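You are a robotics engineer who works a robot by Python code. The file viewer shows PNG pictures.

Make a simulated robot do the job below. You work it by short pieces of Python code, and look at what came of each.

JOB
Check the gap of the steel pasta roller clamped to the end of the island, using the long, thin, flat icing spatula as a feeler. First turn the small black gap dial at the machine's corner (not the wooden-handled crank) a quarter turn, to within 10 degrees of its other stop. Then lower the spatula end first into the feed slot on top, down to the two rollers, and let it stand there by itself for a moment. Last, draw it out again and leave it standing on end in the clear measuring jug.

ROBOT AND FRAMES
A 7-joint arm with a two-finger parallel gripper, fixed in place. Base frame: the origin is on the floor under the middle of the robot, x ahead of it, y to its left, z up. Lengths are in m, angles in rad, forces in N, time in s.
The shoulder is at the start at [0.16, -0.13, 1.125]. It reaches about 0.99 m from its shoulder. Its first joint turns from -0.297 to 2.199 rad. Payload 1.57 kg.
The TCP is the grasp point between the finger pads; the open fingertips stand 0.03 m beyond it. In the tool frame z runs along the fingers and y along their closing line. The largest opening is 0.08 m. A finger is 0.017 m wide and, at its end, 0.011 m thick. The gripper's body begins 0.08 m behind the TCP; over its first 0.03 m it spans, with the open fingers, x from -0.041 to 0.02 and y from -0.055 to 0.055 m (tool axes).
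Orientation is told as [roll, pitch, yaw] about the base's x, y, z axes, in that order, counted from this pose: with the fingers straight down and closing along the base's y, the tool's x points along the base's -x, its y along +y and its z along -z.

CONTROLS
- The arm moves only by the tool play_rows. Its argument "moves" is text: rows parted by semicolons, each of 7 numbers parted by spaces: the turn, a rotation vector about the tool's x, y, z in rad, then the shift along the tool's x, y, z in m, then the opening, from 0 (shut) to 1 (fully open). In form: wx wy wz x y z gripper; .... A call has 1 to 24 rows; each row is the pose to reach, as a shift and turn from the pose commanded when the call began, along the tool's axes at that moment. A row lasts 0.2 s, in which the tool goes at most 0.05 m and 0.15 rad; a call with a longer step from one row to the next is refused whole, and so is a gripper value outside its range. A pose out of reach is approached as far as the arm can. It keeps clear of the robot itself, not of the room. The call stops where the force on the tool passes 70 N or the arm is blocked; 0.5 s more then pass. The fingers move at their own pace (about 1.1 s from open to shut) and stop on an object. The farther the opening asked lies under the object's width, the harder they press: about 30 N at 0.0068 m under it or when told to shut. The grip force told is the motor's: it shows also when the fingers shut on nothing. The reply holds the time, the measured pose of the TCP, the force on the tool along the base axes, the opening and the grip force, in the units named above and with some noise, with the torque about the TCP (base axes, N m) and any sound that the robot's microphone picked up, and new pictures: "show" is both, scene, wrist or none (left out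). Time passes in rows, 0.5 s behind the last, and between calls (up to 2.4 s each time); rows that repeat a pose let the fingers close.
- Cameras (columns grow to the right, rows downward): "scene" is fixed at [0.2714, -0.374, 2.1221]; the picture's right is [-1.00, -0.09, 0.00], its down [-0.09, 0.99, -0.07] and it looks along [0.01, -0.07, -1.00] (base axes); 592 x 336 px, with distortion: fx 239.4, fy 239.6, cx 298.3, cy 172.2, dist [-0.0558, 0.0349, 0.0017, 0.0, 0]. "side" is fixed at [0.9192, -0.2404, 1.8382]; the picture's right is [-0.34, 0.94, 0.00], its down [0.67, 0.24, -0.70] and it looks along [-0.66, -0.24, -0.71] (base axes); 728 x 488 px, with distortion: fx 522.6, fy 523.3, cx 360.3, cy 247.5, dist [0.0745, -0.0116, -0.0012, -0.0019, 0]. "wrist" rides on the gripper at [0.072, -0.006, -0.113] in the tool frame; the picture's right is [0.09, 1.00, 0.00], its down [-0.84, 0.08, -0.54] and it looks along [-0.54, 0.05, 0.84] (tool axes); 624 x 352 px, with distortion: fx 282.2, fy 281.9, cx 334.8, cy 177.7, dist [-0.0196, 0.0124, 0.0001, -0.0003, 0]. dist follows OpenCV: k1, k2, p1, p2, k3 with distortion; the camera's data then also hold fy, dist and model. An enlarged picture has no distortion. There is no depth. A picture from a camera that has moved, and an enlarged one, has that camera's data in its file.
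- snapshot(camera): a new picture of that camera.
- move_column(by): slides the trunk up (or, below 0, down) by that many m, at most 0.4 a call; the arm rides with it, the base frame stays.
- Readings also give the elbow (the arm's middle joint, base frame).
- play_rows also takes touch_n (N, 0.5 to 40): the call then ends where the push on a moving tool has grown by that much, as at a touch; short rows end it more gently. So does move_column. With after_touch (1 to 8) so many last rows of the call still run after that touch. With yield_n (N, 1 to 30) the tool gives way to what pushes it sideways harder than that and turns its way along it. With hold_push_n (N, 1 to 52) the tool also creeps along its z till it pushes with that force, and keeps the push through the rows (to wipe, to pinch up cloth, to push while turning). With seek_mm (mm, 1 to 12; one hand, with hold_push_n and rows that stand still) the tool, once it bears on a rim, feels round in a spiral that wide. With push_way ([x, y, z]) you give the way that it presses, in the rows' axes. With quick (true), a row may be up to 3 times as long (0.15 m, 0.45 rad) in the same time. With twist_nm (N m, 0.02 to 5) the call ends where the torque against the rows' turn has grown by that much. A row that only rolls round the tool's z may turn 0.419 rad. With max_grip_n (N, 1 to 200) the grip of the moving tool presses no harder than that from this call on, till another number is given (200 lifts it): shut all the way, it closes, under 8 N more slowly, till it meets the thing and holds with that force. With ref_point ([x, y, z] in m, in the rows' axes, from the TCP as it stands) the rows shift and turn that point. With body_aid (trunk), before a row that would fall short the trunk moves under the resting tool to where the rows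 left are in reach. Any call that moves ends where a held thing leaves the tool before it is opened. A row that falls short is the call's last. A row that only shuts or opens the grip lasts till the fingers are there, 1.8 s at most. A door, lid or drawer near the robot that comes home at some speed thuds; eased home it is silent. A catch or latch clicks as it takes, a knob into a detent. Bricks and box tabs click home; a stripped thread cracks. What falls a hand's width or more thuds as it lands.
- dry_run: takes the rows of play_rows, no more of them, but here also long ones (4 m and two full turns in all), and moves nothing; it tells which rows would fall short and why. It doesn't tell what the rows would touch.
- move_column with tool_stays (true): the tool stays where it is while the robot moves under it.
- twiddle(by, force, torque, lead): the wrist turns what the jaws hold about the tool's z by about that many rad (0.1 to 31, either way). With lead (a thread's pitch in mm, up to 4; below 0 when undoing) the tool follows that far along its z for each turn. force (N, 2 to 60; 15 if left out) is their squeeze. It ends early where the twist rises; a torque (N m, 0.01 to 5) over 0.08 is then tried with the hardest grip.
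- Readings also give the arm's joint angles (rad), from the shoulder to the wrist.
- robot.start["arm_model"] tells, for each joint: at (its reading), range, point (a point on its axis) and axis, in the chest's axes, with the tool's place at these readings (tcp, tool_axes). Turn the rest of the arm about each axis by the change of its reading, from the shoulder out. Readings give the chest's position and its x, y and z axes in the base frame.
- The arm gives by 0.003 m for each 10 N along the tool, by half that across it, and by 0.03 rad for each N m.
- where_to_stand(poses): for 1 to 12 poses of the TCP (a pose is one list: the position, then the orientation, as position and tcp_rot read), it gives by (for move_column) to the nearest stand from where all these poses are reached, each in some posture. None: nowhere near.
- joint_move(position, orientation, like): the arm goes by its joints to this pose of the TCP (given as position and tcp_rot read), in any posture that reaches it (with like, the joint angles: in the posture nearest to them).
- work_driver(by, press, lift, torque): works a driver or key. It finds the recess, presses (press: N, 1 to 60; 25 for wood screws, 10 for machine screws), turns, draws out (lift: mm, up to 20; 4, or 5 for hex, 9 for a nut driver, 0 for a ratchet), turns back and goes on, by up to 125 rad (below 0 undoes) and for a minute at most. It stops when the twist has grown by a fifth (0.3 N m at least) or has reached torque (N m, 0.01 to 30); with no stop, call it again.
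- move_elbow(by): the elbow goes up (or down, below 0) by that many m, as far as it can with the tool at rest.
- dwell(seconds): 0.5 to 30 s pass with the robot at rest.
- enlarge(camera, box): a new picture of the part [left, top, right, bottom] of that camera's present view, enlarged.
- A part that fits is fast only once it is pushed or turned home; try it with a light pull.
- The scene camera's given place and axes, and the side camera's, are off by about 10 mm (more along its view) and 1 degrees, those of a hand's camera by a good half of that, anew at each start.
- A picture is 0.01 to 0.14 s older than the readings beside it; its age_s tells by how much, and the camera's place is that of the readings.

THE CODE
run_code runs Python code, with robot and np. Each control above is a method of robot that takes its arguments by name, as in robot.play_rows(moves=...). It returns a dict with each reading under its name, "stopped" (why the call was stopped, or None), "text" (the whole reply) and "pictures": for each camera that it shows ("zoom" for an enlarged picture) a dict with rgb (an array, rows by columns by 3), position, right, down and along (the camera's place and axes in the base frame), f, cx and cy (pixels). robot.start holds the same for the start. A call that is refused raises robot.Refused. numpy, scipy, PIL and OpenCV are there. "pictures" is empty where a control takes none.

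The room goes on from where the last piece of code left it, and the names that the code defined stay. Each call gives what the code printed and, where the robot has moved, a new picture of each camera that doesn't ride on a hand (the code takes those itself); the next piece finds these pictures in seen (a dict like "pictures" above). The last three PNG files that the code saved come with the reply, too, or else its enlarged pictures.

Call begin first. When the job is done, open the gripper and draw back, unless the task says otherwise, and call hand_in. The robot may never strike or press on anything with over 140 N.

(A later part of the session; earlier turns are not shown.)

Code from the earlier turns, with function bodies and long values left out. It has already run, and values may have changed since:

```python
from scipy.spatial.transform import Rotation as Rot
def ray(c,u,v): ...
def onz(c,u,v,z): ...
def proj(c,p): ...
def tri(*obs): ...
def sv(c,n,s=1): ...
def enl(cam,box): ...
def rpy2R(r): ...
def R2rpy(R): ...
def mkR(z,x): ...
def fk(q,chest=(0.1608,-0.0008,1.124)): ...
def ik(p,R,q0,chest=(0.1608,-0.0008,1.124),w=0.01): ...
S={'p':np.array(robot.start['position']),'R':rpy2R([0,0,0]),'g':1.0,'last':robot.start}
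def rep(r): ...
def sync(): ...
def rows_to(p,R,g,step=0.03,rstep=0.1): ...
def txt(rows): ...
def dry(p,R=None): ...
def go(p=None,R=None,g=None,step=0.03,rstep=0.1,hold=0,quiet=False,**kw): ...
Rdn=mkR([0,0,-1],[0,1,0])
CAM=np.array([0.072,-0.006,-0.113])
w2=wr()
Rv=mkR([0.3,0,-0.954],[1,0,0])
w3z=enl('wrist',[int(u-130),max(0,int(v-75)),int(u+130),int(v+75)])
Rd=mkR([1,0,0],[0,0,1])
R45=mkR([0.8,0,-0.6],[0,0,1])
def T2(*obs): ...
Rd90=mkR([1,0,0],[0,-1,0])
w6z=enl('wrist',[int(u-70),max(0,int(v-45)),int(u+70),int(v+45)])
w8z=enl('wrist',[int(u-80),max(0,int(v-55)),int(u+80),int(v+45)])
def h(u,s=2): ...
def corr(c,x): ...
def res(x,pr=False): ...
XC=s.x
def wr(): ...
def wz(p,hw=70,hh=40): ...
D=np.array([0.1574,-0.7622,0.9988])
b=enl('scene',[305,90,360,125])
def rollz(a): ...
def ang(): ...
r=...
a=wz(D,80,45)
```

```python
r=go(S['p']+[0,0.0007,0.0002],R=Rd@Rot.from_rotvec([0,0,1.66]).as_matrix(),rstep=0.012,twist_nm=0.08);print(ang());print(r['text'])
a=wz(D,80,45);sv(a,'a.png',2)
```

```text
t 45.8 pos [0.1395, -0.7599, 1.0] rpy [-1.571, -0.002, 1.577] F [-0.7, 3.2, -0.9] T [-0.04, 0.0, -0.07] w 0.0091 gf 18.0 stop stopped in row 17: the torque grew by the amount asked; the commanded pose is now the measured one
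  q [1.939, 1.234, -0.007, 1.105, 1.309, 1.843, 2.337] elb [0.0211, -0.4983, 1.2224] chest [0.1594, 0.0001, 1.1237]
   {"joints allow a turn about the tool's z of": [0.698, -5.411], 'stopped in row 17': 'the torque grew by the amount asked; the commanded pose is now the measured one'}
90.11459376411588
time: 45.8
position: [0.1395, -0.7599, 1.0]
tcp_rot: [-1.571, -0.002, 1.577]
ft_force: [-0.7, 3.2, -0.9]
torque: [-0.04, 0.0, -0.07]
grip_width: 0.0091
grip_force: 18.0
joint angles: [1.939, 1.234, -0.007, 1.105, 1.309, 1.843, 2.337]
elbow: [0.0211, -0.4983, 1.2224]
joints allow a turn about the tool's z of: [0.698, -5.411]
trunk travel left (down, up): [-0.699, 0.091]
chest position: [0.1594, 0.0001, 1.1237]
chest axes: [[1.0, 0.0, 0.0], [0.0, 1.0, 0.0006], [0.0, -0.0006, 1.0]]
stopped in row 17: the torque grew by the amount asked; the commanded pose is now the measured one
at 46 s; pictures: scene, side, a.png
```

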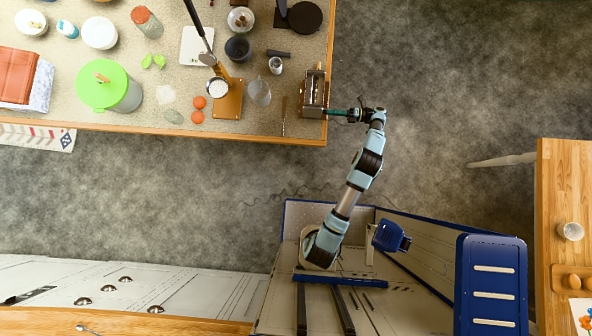

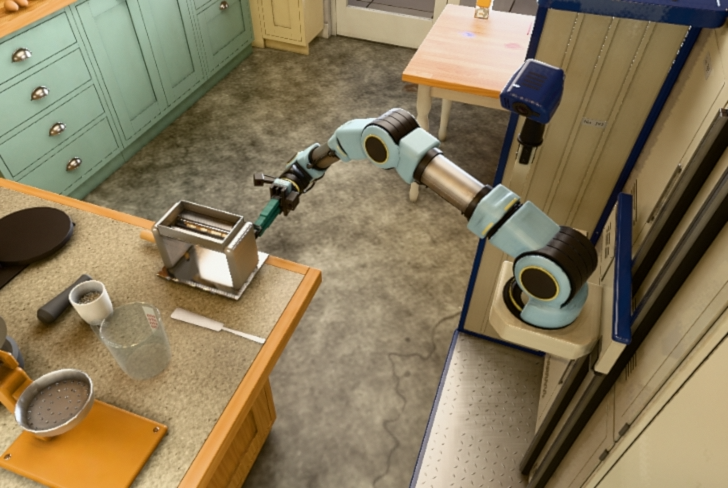

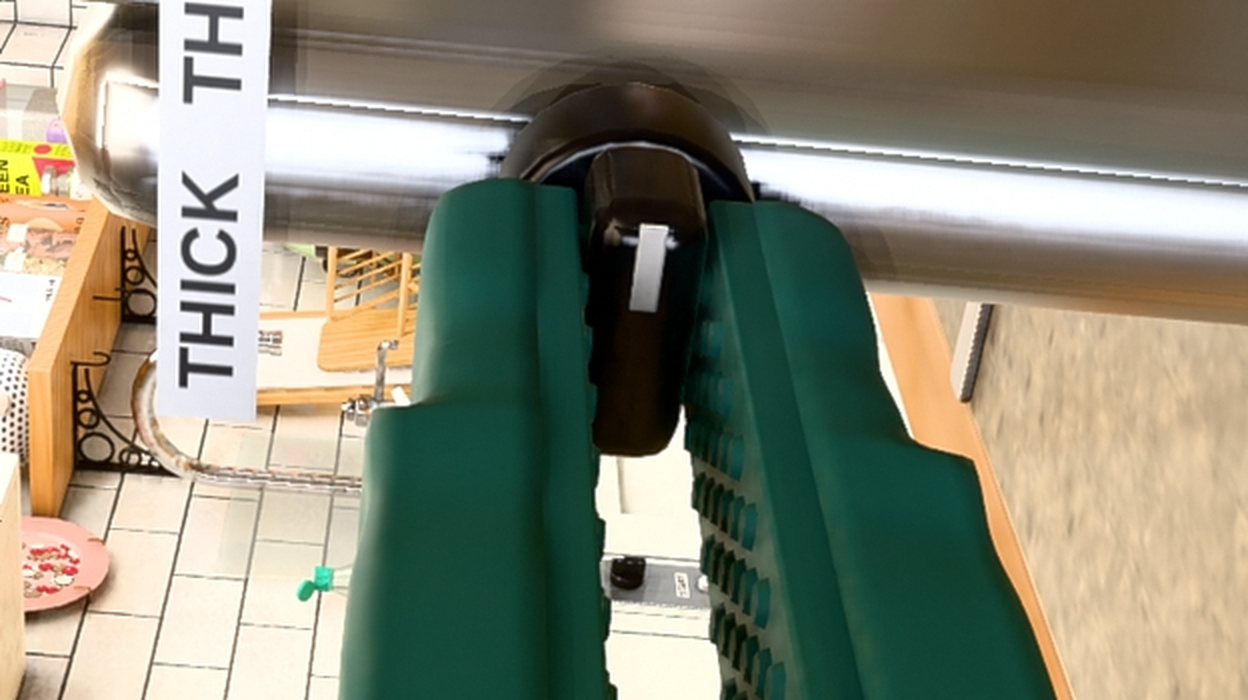

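```python
go(g=0.4,hold=3)
go([0.09,-0.761,1.0],Rd90,step=0.015,quiet=True)
go([0.09,-0.761,1.0],Rd,rstep=0.14,g=1.0)
a=wz(D+[0,0,0.01],70,40);sv(a,'a.png',2)
go([0.09,-0.80,1.13],R45,quiet=True)
w9=wr();sv(w9,'b.png',2)
go(np.array([0.235,-0.84,1.27])-Rv@CAM,Rv)
w10=wr()
w10z=wz([0.235,-0.85,1.02],110,62);sv(w10z,'c.png',2)
```

```text
t 47.2 pos [0.14, -0.7614, 0.9984] rpy [-1.571, -0.002, 1.577] F [-0.3, -0.8, -0.6] T [-0.05, 0.0, -0.01] w 0.0318 gf 0.0 stop None
  q [1.937, 1.234, -0.007, 1.103, 1.311, 1.843, 2.34] elb [0.0212, -0.4962, 1.2205] chest [0.1594, -0.0001, 1.1237]
   {'mean force': [0.0, 0.61, -0.19], "joints allow a turn about the tool's z of": [0.698, -5.411]}
t 51.2 pos [0.089, -0.7613, 1.0003] rpy [1.168, 1.567, -1.977] F [0.2, 0.5, 0.1] T [0.02, 0.03, 0.01] w 0.0797 gf 0.1 stop None
  q [2.058, 1.29, 0.106, 0.986, 1.194, 1.848, 0.833] elb [-0.0256, -0.4852, 1.1988] chest [0.1597, -0.0007, 1.1253]
   {"joints allow a turn about the tool's z of": [2.094, -3.84]}
t 55.4 pos [0.198, -0.8473, 1.1395] rpy [0.003, 0.307, -3.14] F [-0.5, -0.2, -0.4] T [-0.02, 0.0, 0.0] w 0.0797 gf 0.1 stop None
  q [1.525, 1.009, -0.33, 0.564, 0.585, 1.63, 1.456] elb [0.1651, -0.4875, 1.3104] chest [0.1599, -0.0008, 1.1252]
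   {"joints allow a turn about the tool's z of": [1.571, -4.538]}
at 55 s; pictures: scene, side, a.png, b.png, c.png
```

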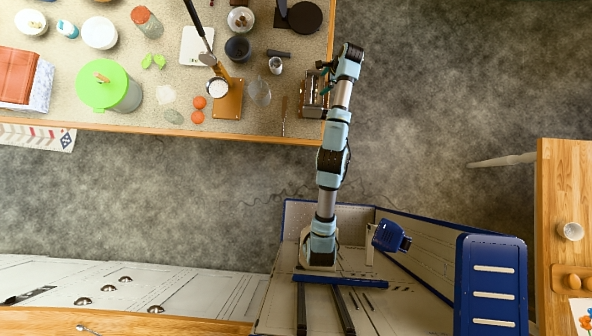

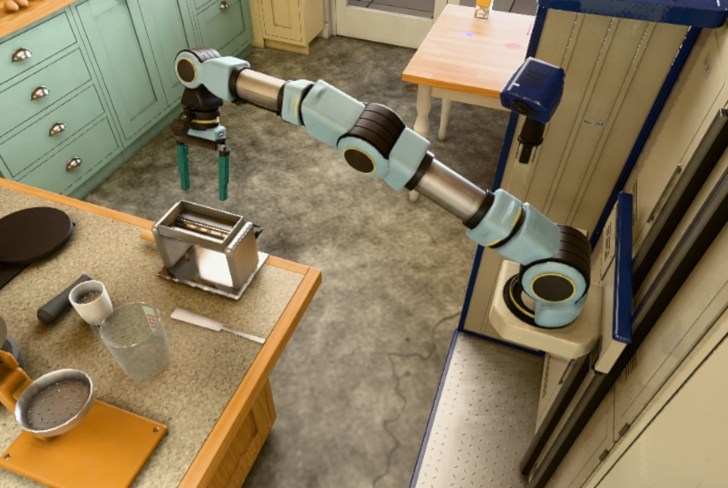

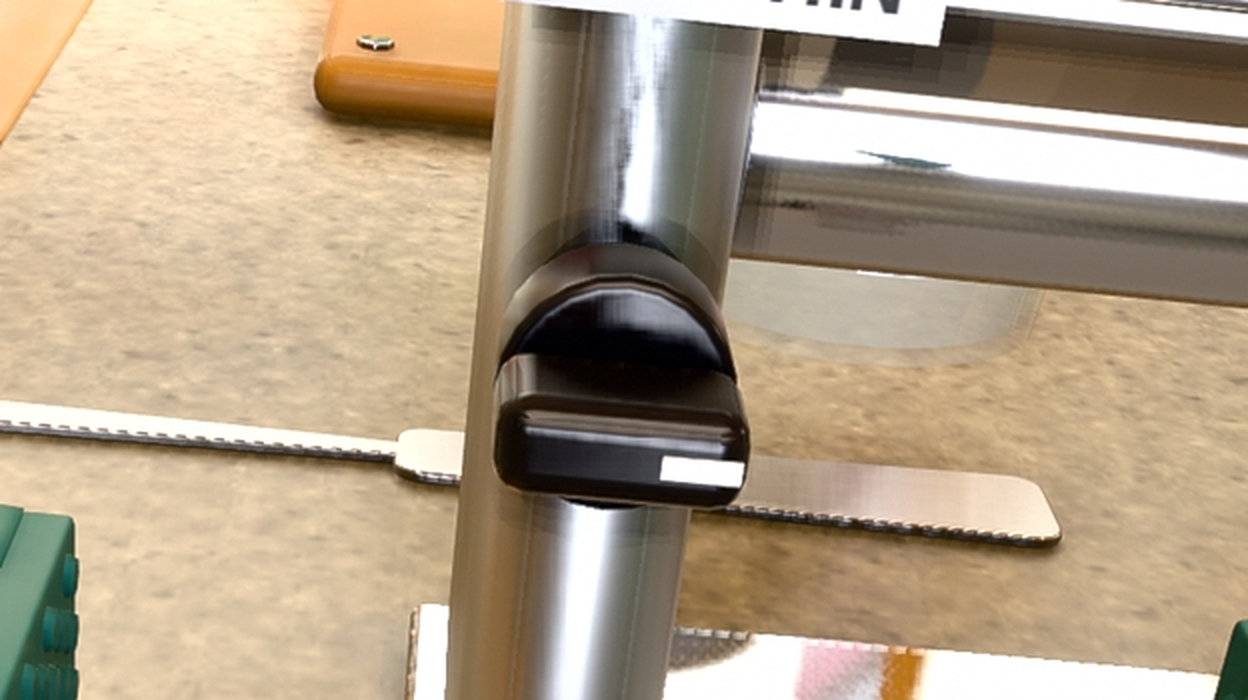

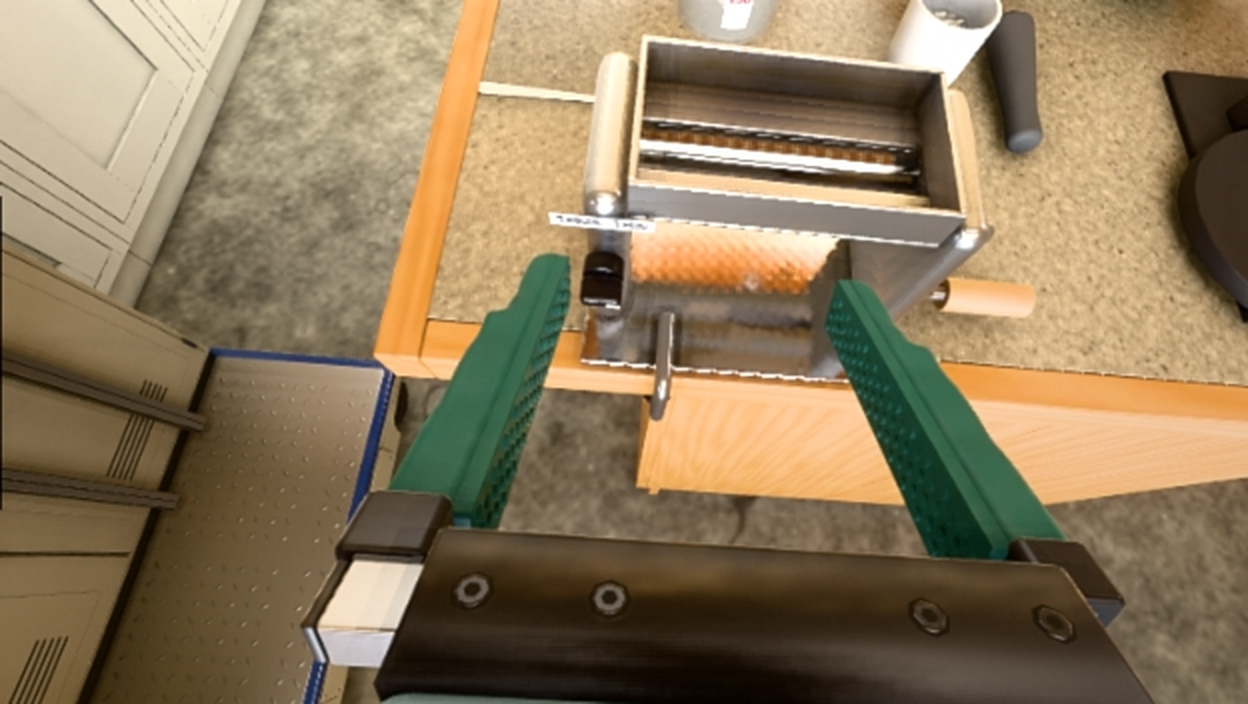

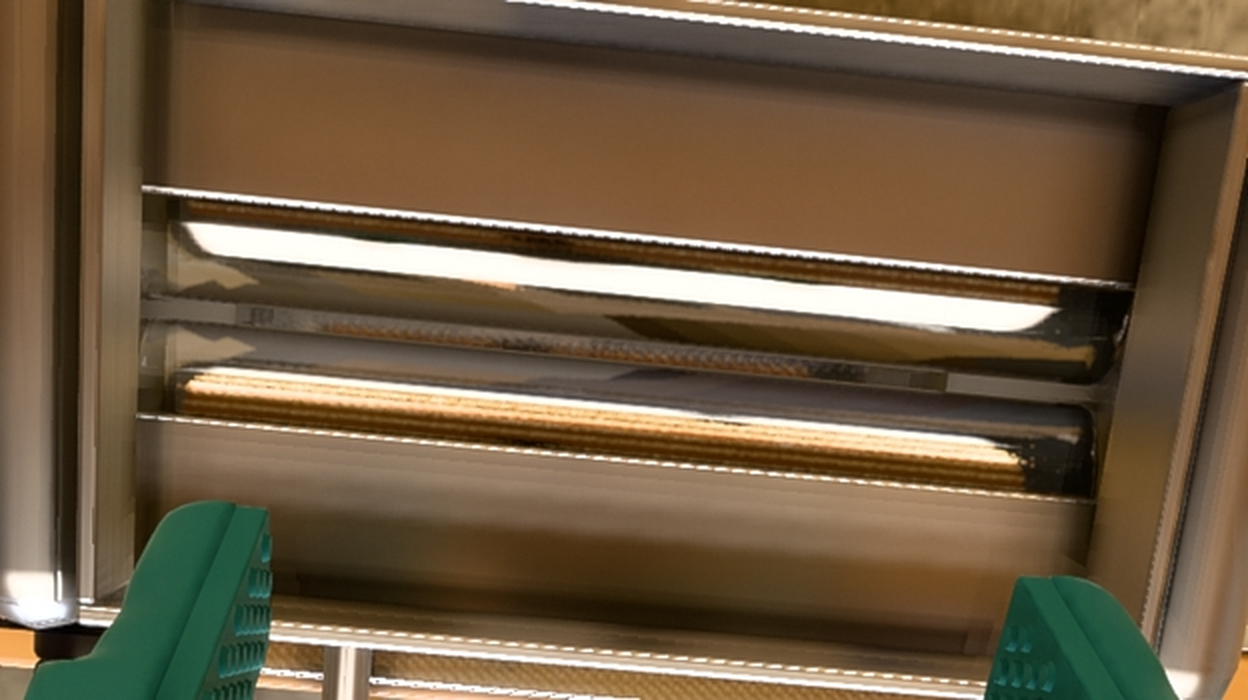

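```python
C=lambda c:corr(c,XC)
def oz(c,u,v,z): return onz(c,h(u),h(v),z)
print('plate+x',T2((w10z,143,187),(w9,645,121)),T2((w10z,1133,287),(w9,916,146)))
print('rim',T2((w9,643,37),(C(w3z),245,47)),T2((w9,945,72),(C(w3z),1203,143)))
zp=T2((w10z,143,187),(w9,645,121))[0][2]
print('plate-x',oz(w10z,137,416,zp),oz(w10z,1093,501,zp))
print('gap',[oz(w10z,u,v,1.005) for u,v in[(240,305),(240,325),(945,373),(945,393)]])
def onx(c,u,v,x):
    o,d=ray(c,h(u),h(v));return o+d*(x-o[0])/d[0]
for x in (0.218,):
    print('roller',onx(C(w6z),538,30,x),onx(C(w6z),795,30,x),onx(C(w8z),540,600,x),onx(C(w8z),690,600,x))
c=C(w2)
for n,(a,b) in {'hend':((675,77),(697,79)),'hmid':((670,160),(686,162)),'neck':((664,246),(675,247)),'bl0':((650,256),(684,258)),'tip':((637,390),(676,392))}.items():
    A=oz(c,*a,0.912);B=oz(c,*b,0.912);print(n,(A+B)/2,np.linalg.norm(A-B))
```

```text
plate+x (array([ 0.2523, -0.7761,  1.0294]), [0.0011, 0.0011]) (array([ 0.2517, -0.924 ,  1.0315]), [0.0015, 0.0015])
rim (array([ 0.28  , -0.7744,  1.0555]), [0.0012, 0.0012]) (array([ 0.2789, -0.9295,  1.0558]), [0.0009, 0.0009])
plate-x [ 0.2191 -0.7748  1.0294] [ 0.2189 -0.9259  1.0294]
gap [array([ 0.2374, -0.786 ,  1.005 ]), array([ 0.2342, -0.7861,  1.005 ]), array([ 0.2368, -0.9057,  1.005 ]), array([ 0.2335, -0.9063,  1.005 ])]
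roller [ 0.218  -0.7754  1.028 ] [ 0.218  -0.7781  0.9993] [ 0.218  -0.8236  0.9973] [ 0.218  -0.8216  1.0181]
hend [ 0.3783 -0.6423  0.912 ] 0.01181008690333841
hmid [ 0.3781 -0.6859  0.912 ] 0.009279361508745265
neck [ 0.3779 -0.7383  0.912 ] 0.006903026135870781
bl0 [ 0.3769 -0.7455  0.912 ] 0.02151028748707298
tip [ 0.3782 -0.851   0.912 ] 0.02860160061866908
at 55 s; pictures: none, as the robot has not moved
```

```python
go([0.30,-0.72,1.20],Rdn,quiet=True,g=0.4)
go([0.378,-0.672,1.0],Rdn)
w11=wr();sv(w11,'a.png',2)
w11z=wz([0.378,-0.68,0.91],140,80);sv(w11z,'b.png',2)
```

```text
t 61.1 pos [0.3779, -0.6726, 1.0] rpy [-0.003, 0.001, -1.576] F [0.3, -0.7, 0.4] T [0.01, 0.02, -0.03] w 0.0314 gf 0.0 stop None
  q [1.056, 0.675, -0.194, 1.574, 0.15, 0.908, 0.274] elb [0.2929, -0.3786, 1.4162] chest [0.1602, 0.0003, 1.1245]
   {"joints allow a turn about the tool's z of": [3.316, -4.189]}
at 61 s; pictures: scene, side, a.png, b.png
```

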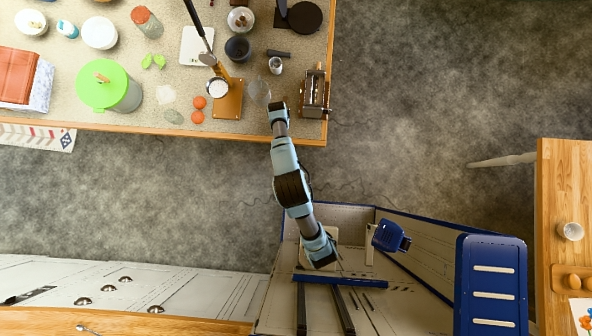

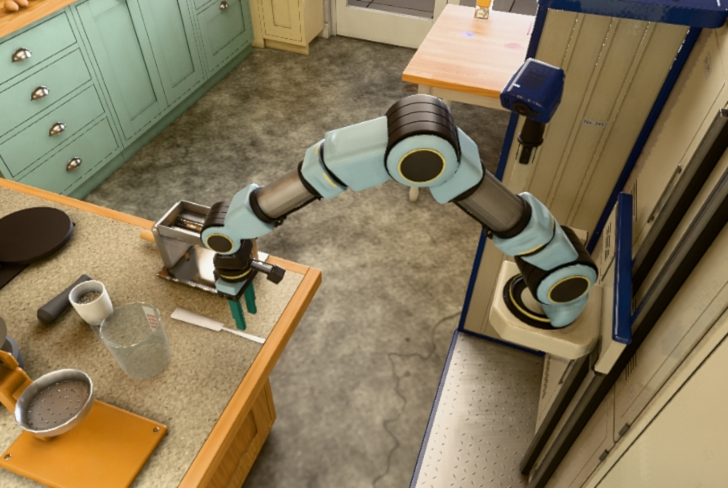

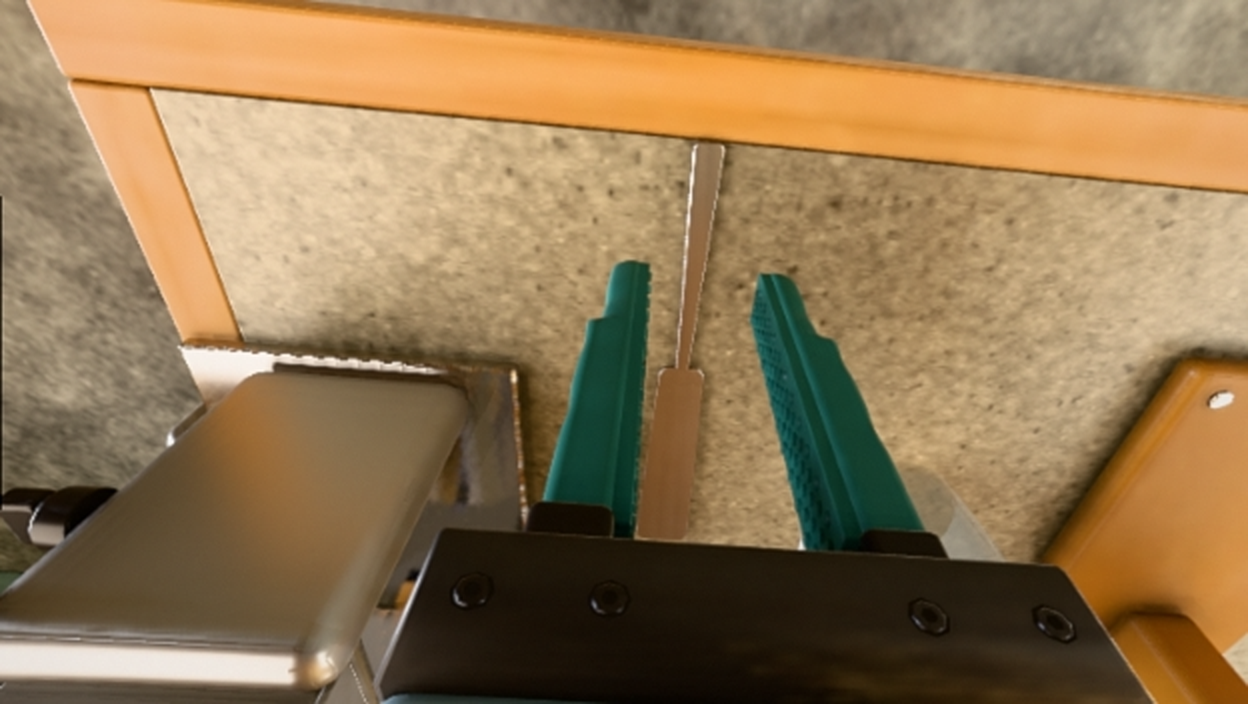

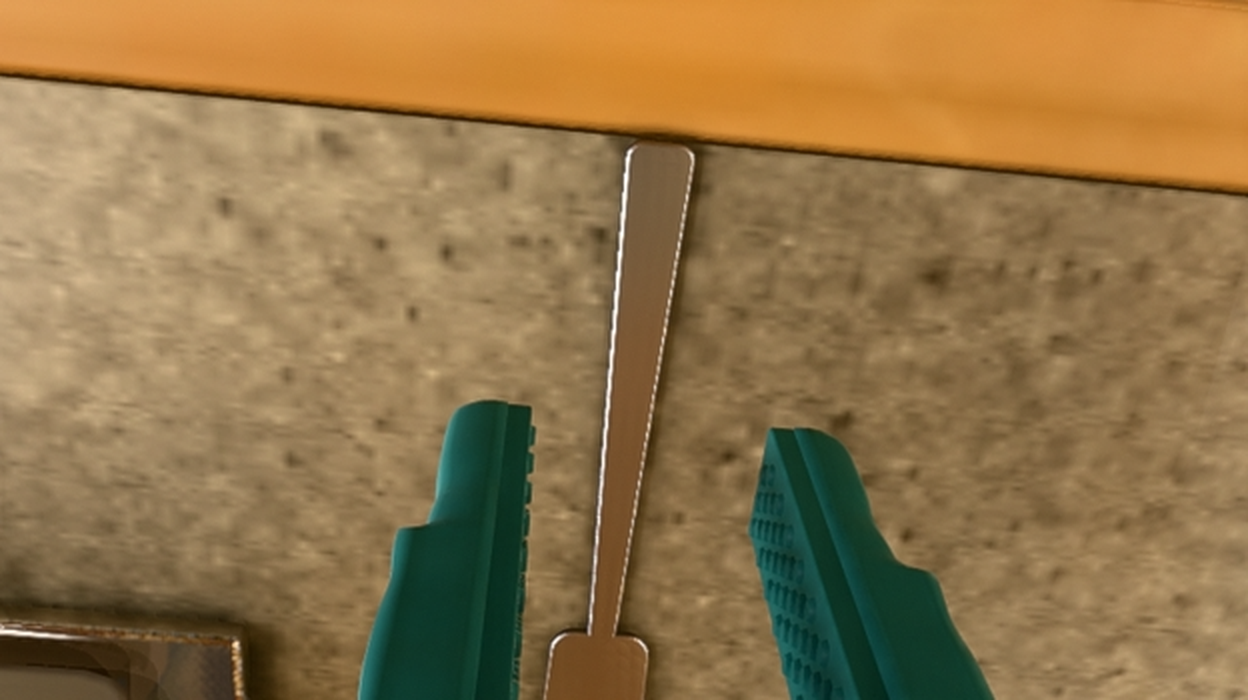

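```python
for n,(a,b) in {'hend':((625,160),(695,165)),'hmid':((605,400),(657,402)),'neck':((588,628),(618,629))}.items():
    A=oz(w11z,*a,0.911);B=oz(w11z,*b,0.911);print(n,(A+B)/2,np.linalg.norm(A-B))
print(oz(w11z,660,142,0.911),oz(w11,661,539,0.911))
go([0.378,-0.680,0.955],step=0.015,quiet=True)
r=go([0.378,-0.680,0.930],step=0.0015,touch_n=2.5)
print(robot.dwell(seconds=1)['ft_force'])
a=wz([0.378,-0.68,0.91],100,56);sv(a,'a.png',2)
```

```text
hend [ 0.3802 -0.6449  0.911 ] 0.011868432757348333
hmid [ 0.38   -0.6883  0.911 ] 0.00978563052953997
neck [ 0.3798 -0.74    0.911 ] 0.0063259168559254815
[ 0.3798 -0.6417  0.911 ] [ 0.3788 -0.8602  0.911 ]
t 65.4 pos [0.3776, -0.6819, 0.9389] rpy [-0.001, 0.001, -1.576] F [-0.2, 0.1, 0.9] T [-0.01, 0.0, 0.0] w 0.0314 gf 0.0 stop stopped in row 12: the force on the tool changed by as much as was asked; the commanded pose now lies on the row's line, as far along as the tool got
  q [1.075, 0.778, -0.178, 1.569, 0.171, 0.81, 0.255] elb [0.3023, -0.4056, 1.3871] chest [0.1602, 0.0002, 1.1244]
   {"joints allow a turn about the tool's z of": [3.316, -4.014], 'stopped in row 12': "the force on the tool changed by as much as was asked; the commanded pose now lies on the row's line, as far along as the tool got"}
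[0.0, -0.5, -0.1]
at 66 s; pictures: scene, side, a.png
```

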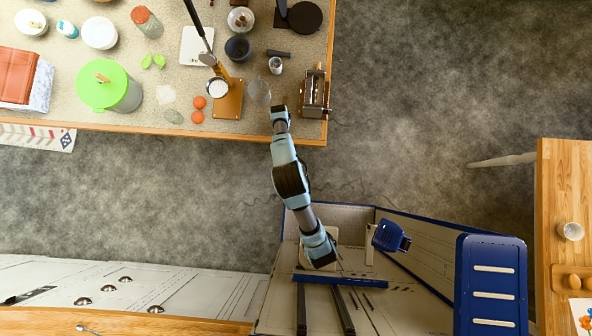

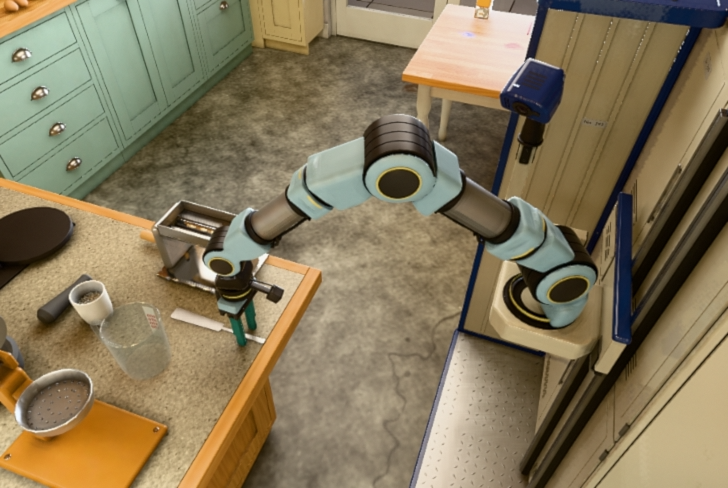

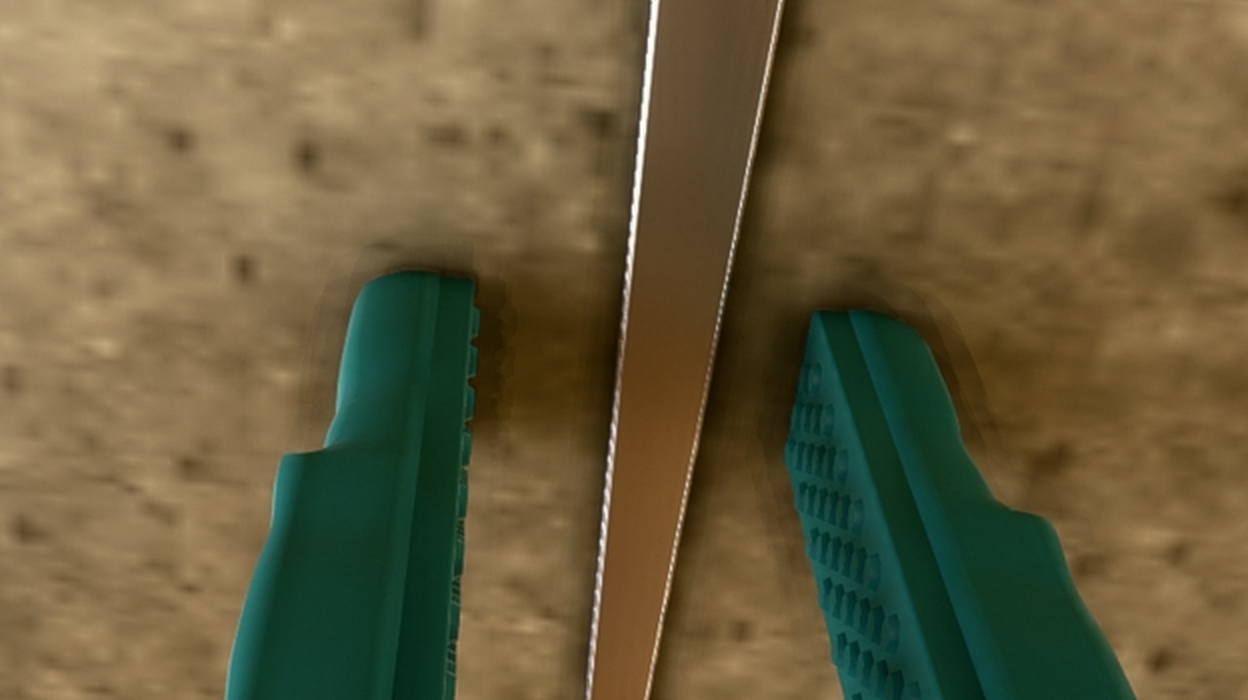

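```python
go(S['p']+[0.0024,0,0.0004],step=0.002,quiet=True)
for i in range(6):
    r=go(S['p']+[0,0,-0.0003],hold=4,quiet=True);print(r['position'],r.get('mean force'))
    if r['mean force'][2]>1.0: break
r=go(g=0.0,hold=6,max_grip_n=25)
a=wz([0.378,-0.68,0.91],100,56);sv(a,'a.png',2)
```

```text
[0.3791, -0.682, 0.9397] [-0.39, 1.03, 2.01]
t 70.7 pos [0.3795, -0.6819, 0.9398] rpy [-0.001, 0.003, -1.574] F [-0.6, -0.9, 2.2] T [-0.01, 0.02, 0.02] w 0.0098 gf 22.8 stop None
  q [1.073, 0.782, -0.178, 1.564, 0.171, 0.815, 0.257] elb [0.3016, -0.4068, 1.3832] chest [0.1601, 0.0003, 1.1245]
   {'mean force': [-0.14, -0.32, 1.74], "joints allow a turn about the tool's z of": [3.316, -4.014]}
at 71 s; pictures: scene, side, a.png
```

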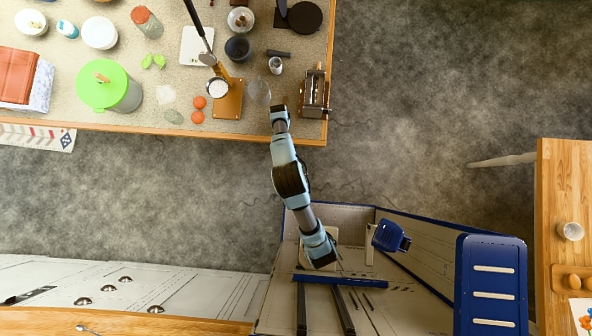

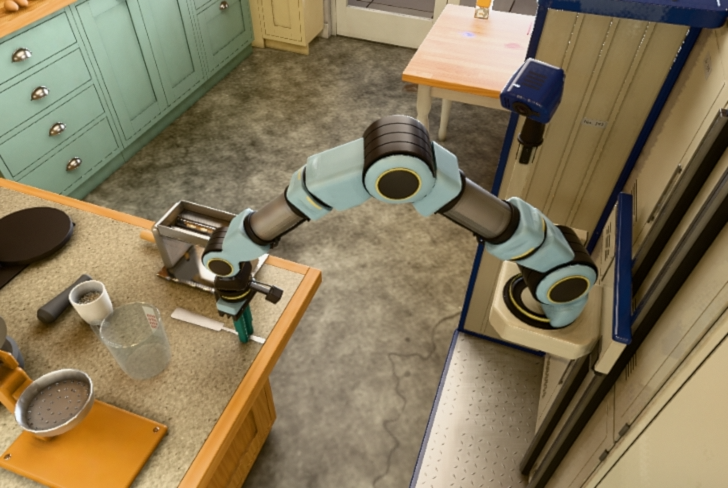

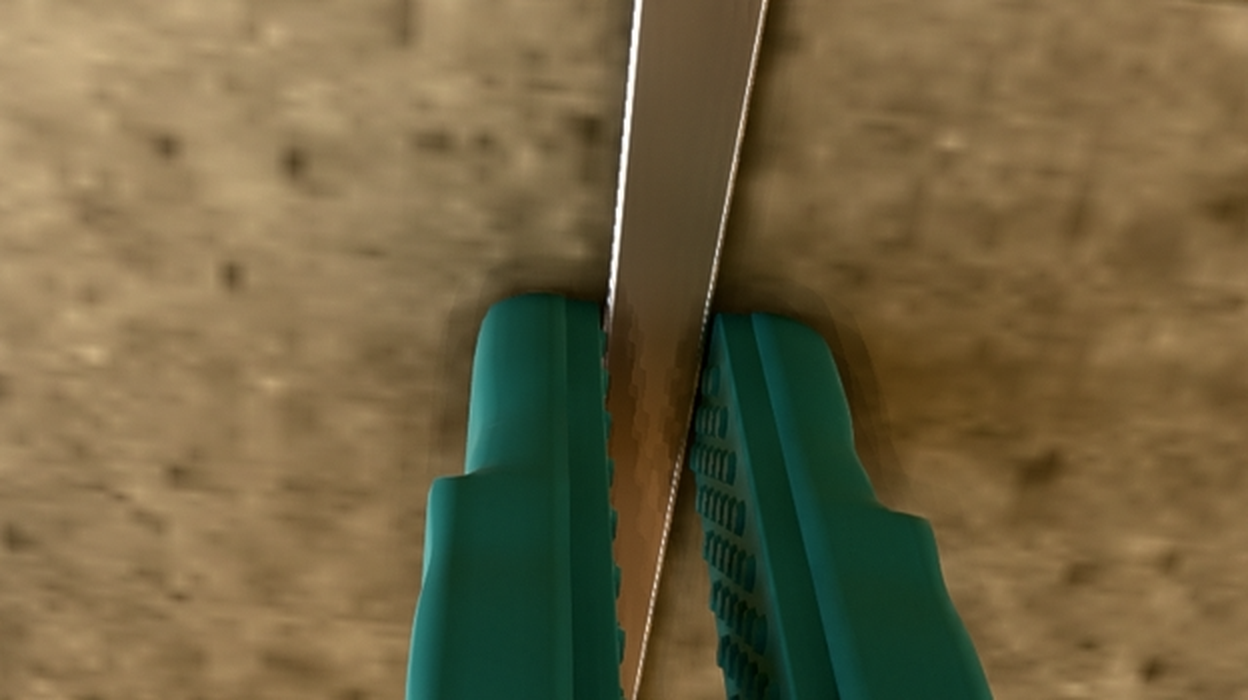

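```python
s0=enl('side',[160,285,280,365])
wb=wr()
r=go(S['p']+[0,0,0.015],step=0.003,hold=3,max_grip_n=35)
s1=enl('side',[160,285,280,365]);sv(s0,'a.png',1.5);sv(s1,'b.png',1.5)
wa=wr();sv(wa,'c.png',2)
```

```text
t 72.6 pos [0.3798, -0.6811, 0.9548] rpy [-0.003, -0.003, -1.575] F [0.3, 0.4, -0.4] T [0.05, 0.03, -0.02] w 0.0098 gf 22.6 stop None
  q [1.068, 0.754, -0.183, 1.567, 0.166, 0.833, 0.26] elb [0.2977, -0.4016, 1.3932] chest [0.1602, 0.0002, 1.1245]
   {'mean force': [-0.07, 0.16, -0.13], "joints allow a turn about the tool's z of": [3.316, -4.014]}
at 73 s; pictures: scene, side, a.png, b.png, c.png
```

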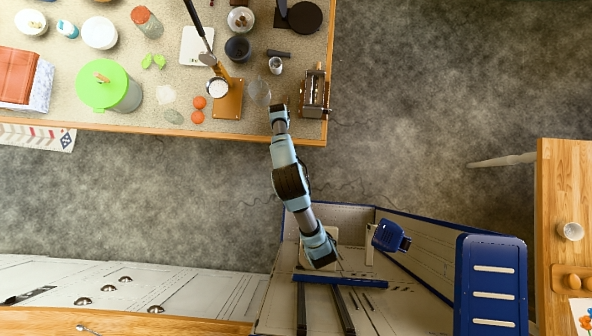

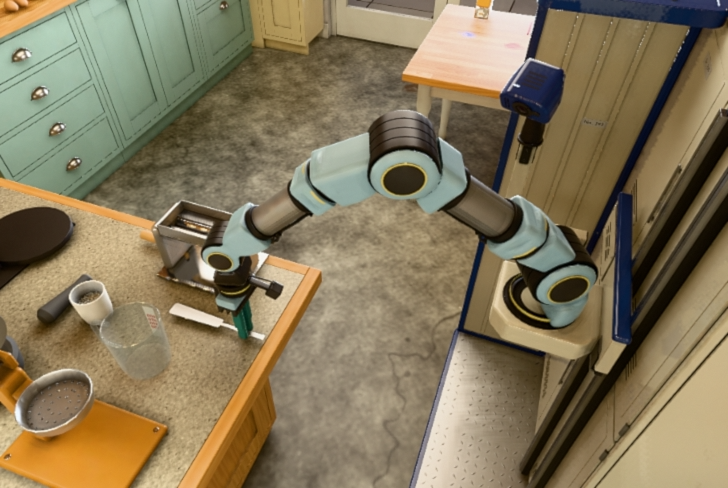

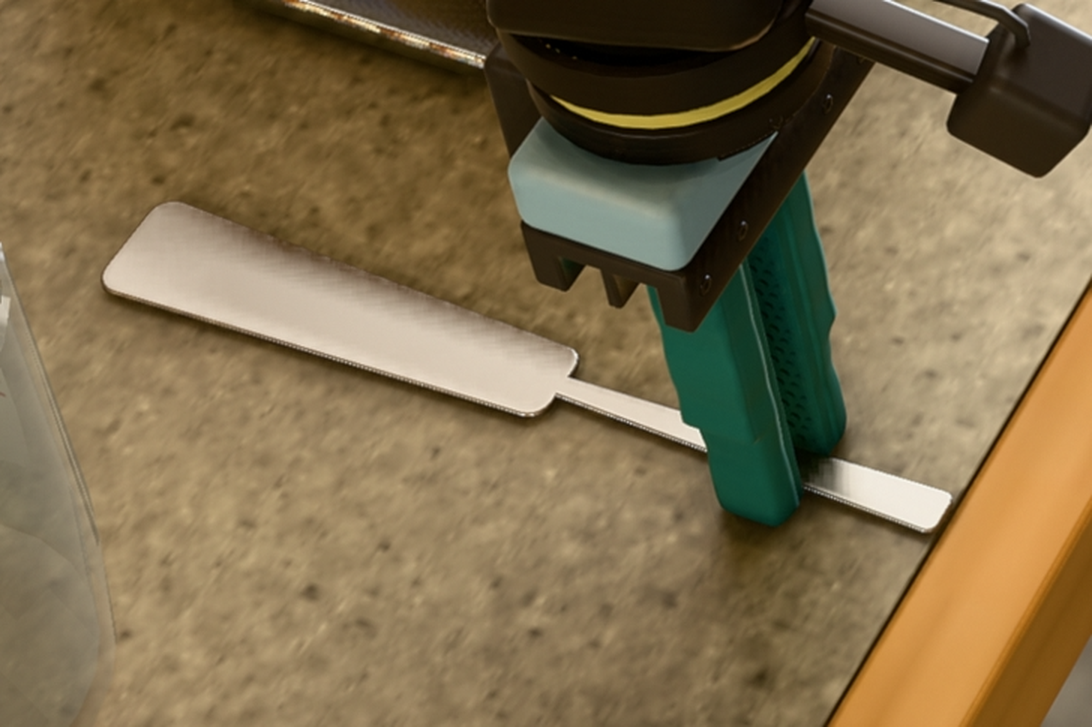

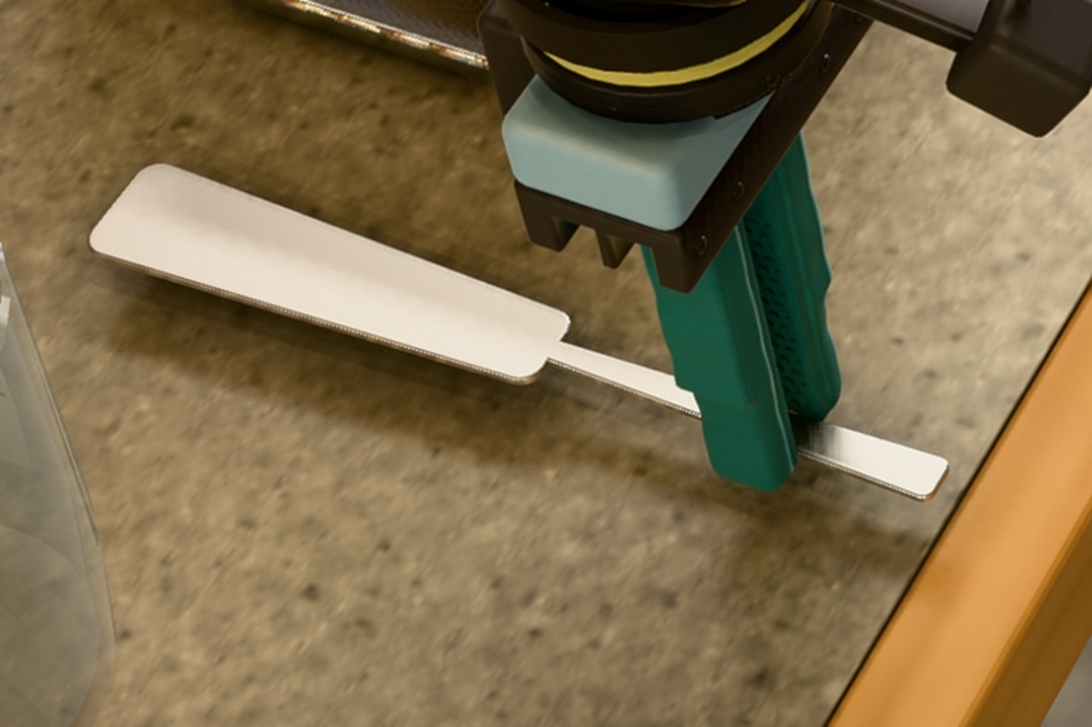

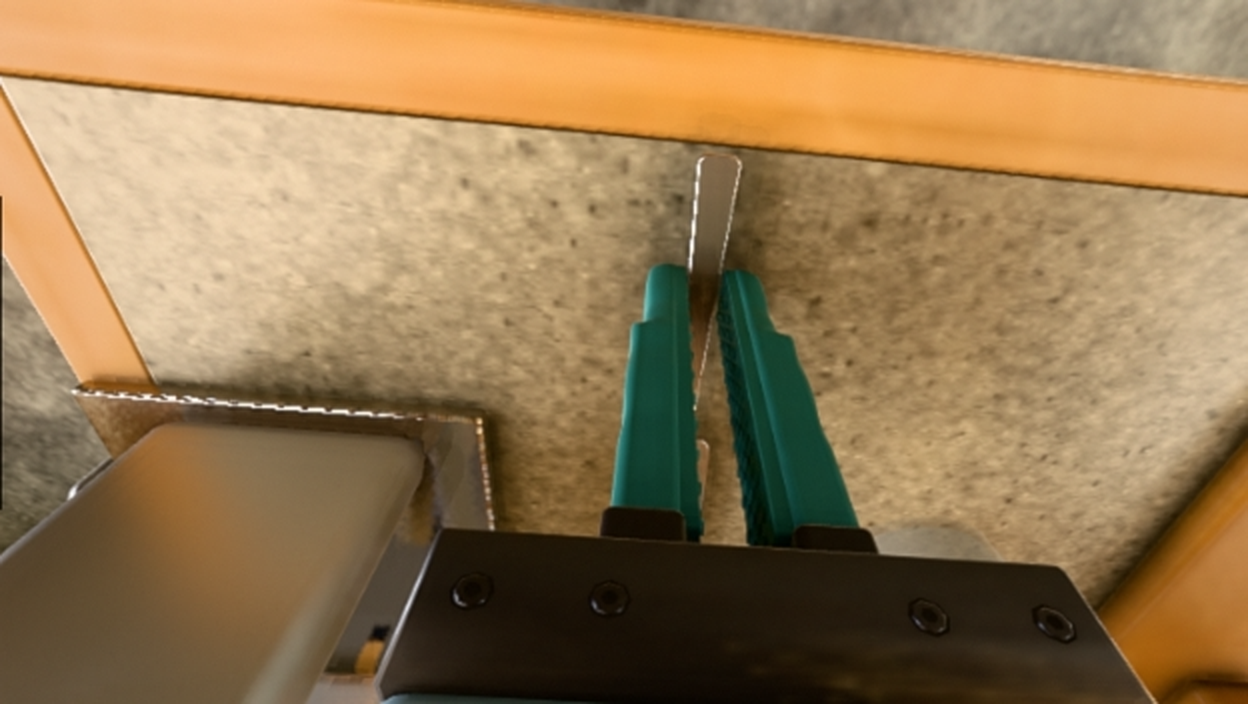

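```python
TIP=np.array([-0.179,0,0.029])
go([0.38,-0.681,1.00],step=0.008,quiet=True)
go([0.38,-0.681,1.20],step=0.02)
def path(p,R):
    for r in rows_to(p,R,0,0.05,0.25):
        P=S['p']+S['R']@np.array(r[3:6]);Q=S['R']@Rot.from_rotvec(r[:3]).as_matrix()
        print(P,'tip',P+Q@TIP,'wrist',P+Q@[0,0,-0.225])
path([0.2065,-0.80,1.28],Rd)
dry([0.2065,-0.80,1.28],Rd)
print(robot.where_to_stand(poses=[[0.2065,-0.83,z]+list(R2rpy(Rd)) for z in(1.28,1.2,1.09)])['text'])
for z in(1.28,1.2,1.09): print(ik(np.array([0.2065,-0.83,z]),Rd,np.array([2,1.2,0.1,1,1.2,1.8,0.8])))
```

```text
t 77.1 pos [0.3795, -0.6802, 1.1996] rpy [-0.003, -0.003, -1.575] F [1.0, 0.2, -0.1] T [0.06, 0.01, -0.01] w 0.0098 gf 22.6 stop None
  q [1.052, 0.524, -0.227, 1.248, 0.112, 1.381, 0.304] elb [0.2685, -0.3412, 1.4561] chest [0.1602, 0.0003, 1.1245]
   {"joints allow a turn about the tool's z of": [3.142, -3.665]}
[ 0.3607 -0.6942  1.2089] tip [ 0.3418 -0.8663  1.1548] wrist [ 0.3289 -0.7223  1.4298]
[ 0.3414 -0.7074  1.2178] tip [ 0.3092 -0.867   1.1379] wrist [ 0.2752 -0.7578  1.4268]
[ 0.3222 -0.7207  1.2267] tip [ 0.2821 -0.863   1.1216] wrist [ 0.2212 -0.7866  1.4166]
[ 0.3029 -0.7339  1.2356] tip [ 0.2609 -0.855   1.1073] wrist [ 0.1685 -0.8078  1.4002]
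[ 0.2836 -0.7471  1.2444] tip [ 0.2456 -0.8442  1.0961] wrist [ 0.119  -0.821   1.3789]
[ 0.2643 -0.7603  1.2533] tip [ 0.2361 -0.832   1.0892] wrist [ 0.0744 -0.8262  1.3545]
[ 0.2451 -0.7736  1.2622] tip [ 0.2318 -0.8196  1.0873] wrist [ 0.036  -0.8238  1.3286]
[ 0.2258 -0.7868  1.2711] tip [ 0.232  -0.8085  1.0912] wrist [ 0.0048 -0.8147  1.3031]
[ 0.2065 -0.8     1.28  ] tip [ 0.2355 -0.8     1.101 ] wrist [-0.0185 -0.8     1.28  ]
every row is in reach
by: None
(array([1.8939, 1.0223, 0.2124, 0.7287, 1.3568, 1.7483, 1.4005]), np.float64(6.716906660048665e-05))
(array([1.8951, 1.0757, 0.1906, 0.8447, 1.3351, 1.7344, 1.2288]), np.float64(3.621791836491973e-05))
(array([1.8886, 1.2149, 0.1694, 0.8703, 1.3067, 1.7195, 1.0616]), np.float64(2.7397712688280863e-05))
at 77 s; pictures: scene, side
```

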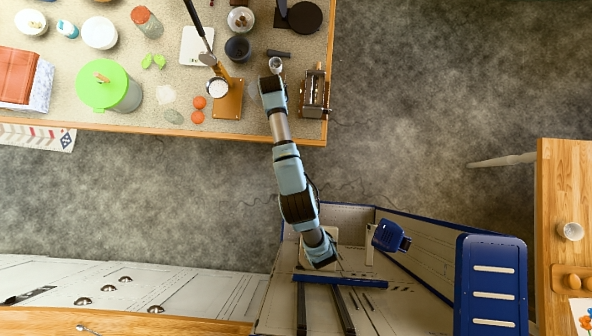

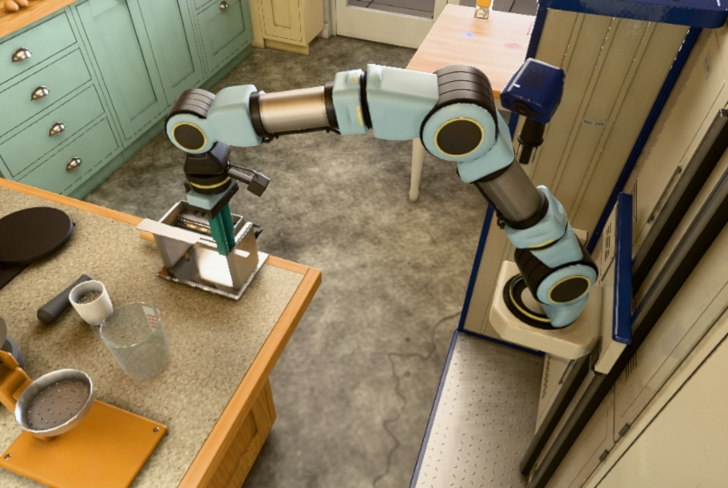

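```python
go([0.38,-0.681,1.24],step=0.02,quiet=True)
go([0.2065,-0.80,1.29],Rd,step=0.02,rstep=0.09)
for y in(-0.83,-0.85):
  for z in (1.26,1.08):
    print(y,z);dry([0.2065,y,z],Rd)
s2=enl('side',[130,90,310,270]);sv(s2,'a.png',1.5)
s3=enl('scene',[290,40,370,125]);sv(s3,'b.png',2)
wa=wr();sv(wa,'c.png',2)
```

```text
t 83.8 pos [0.2051, -0.799, 1.2902] rpy [1.553, 1.564, -1.589] F [1.1, -0.6, -0.5] T [-0.01, 0.0, -0.01] w 0.0098 gf 22.7 stop None
  q [1.881, 0.892, 0.112, 0.948, 1.422, 1.78, 1.293] elb [0.0614, -0.4535, 1.3477] chest [0.1599, 0.0, 1.1245]
   {"joints allow a turn about the tool's z of": [1.571, -4.363]}
-0.83 1.26
every row is in reach
-0.83 1.08
every row is in reach
-0.85 1.26
every row is in reach
-0.85 1.08
every row is in reach
at 84 s; pictures: scene, side, a.png, b.png, c.png
```

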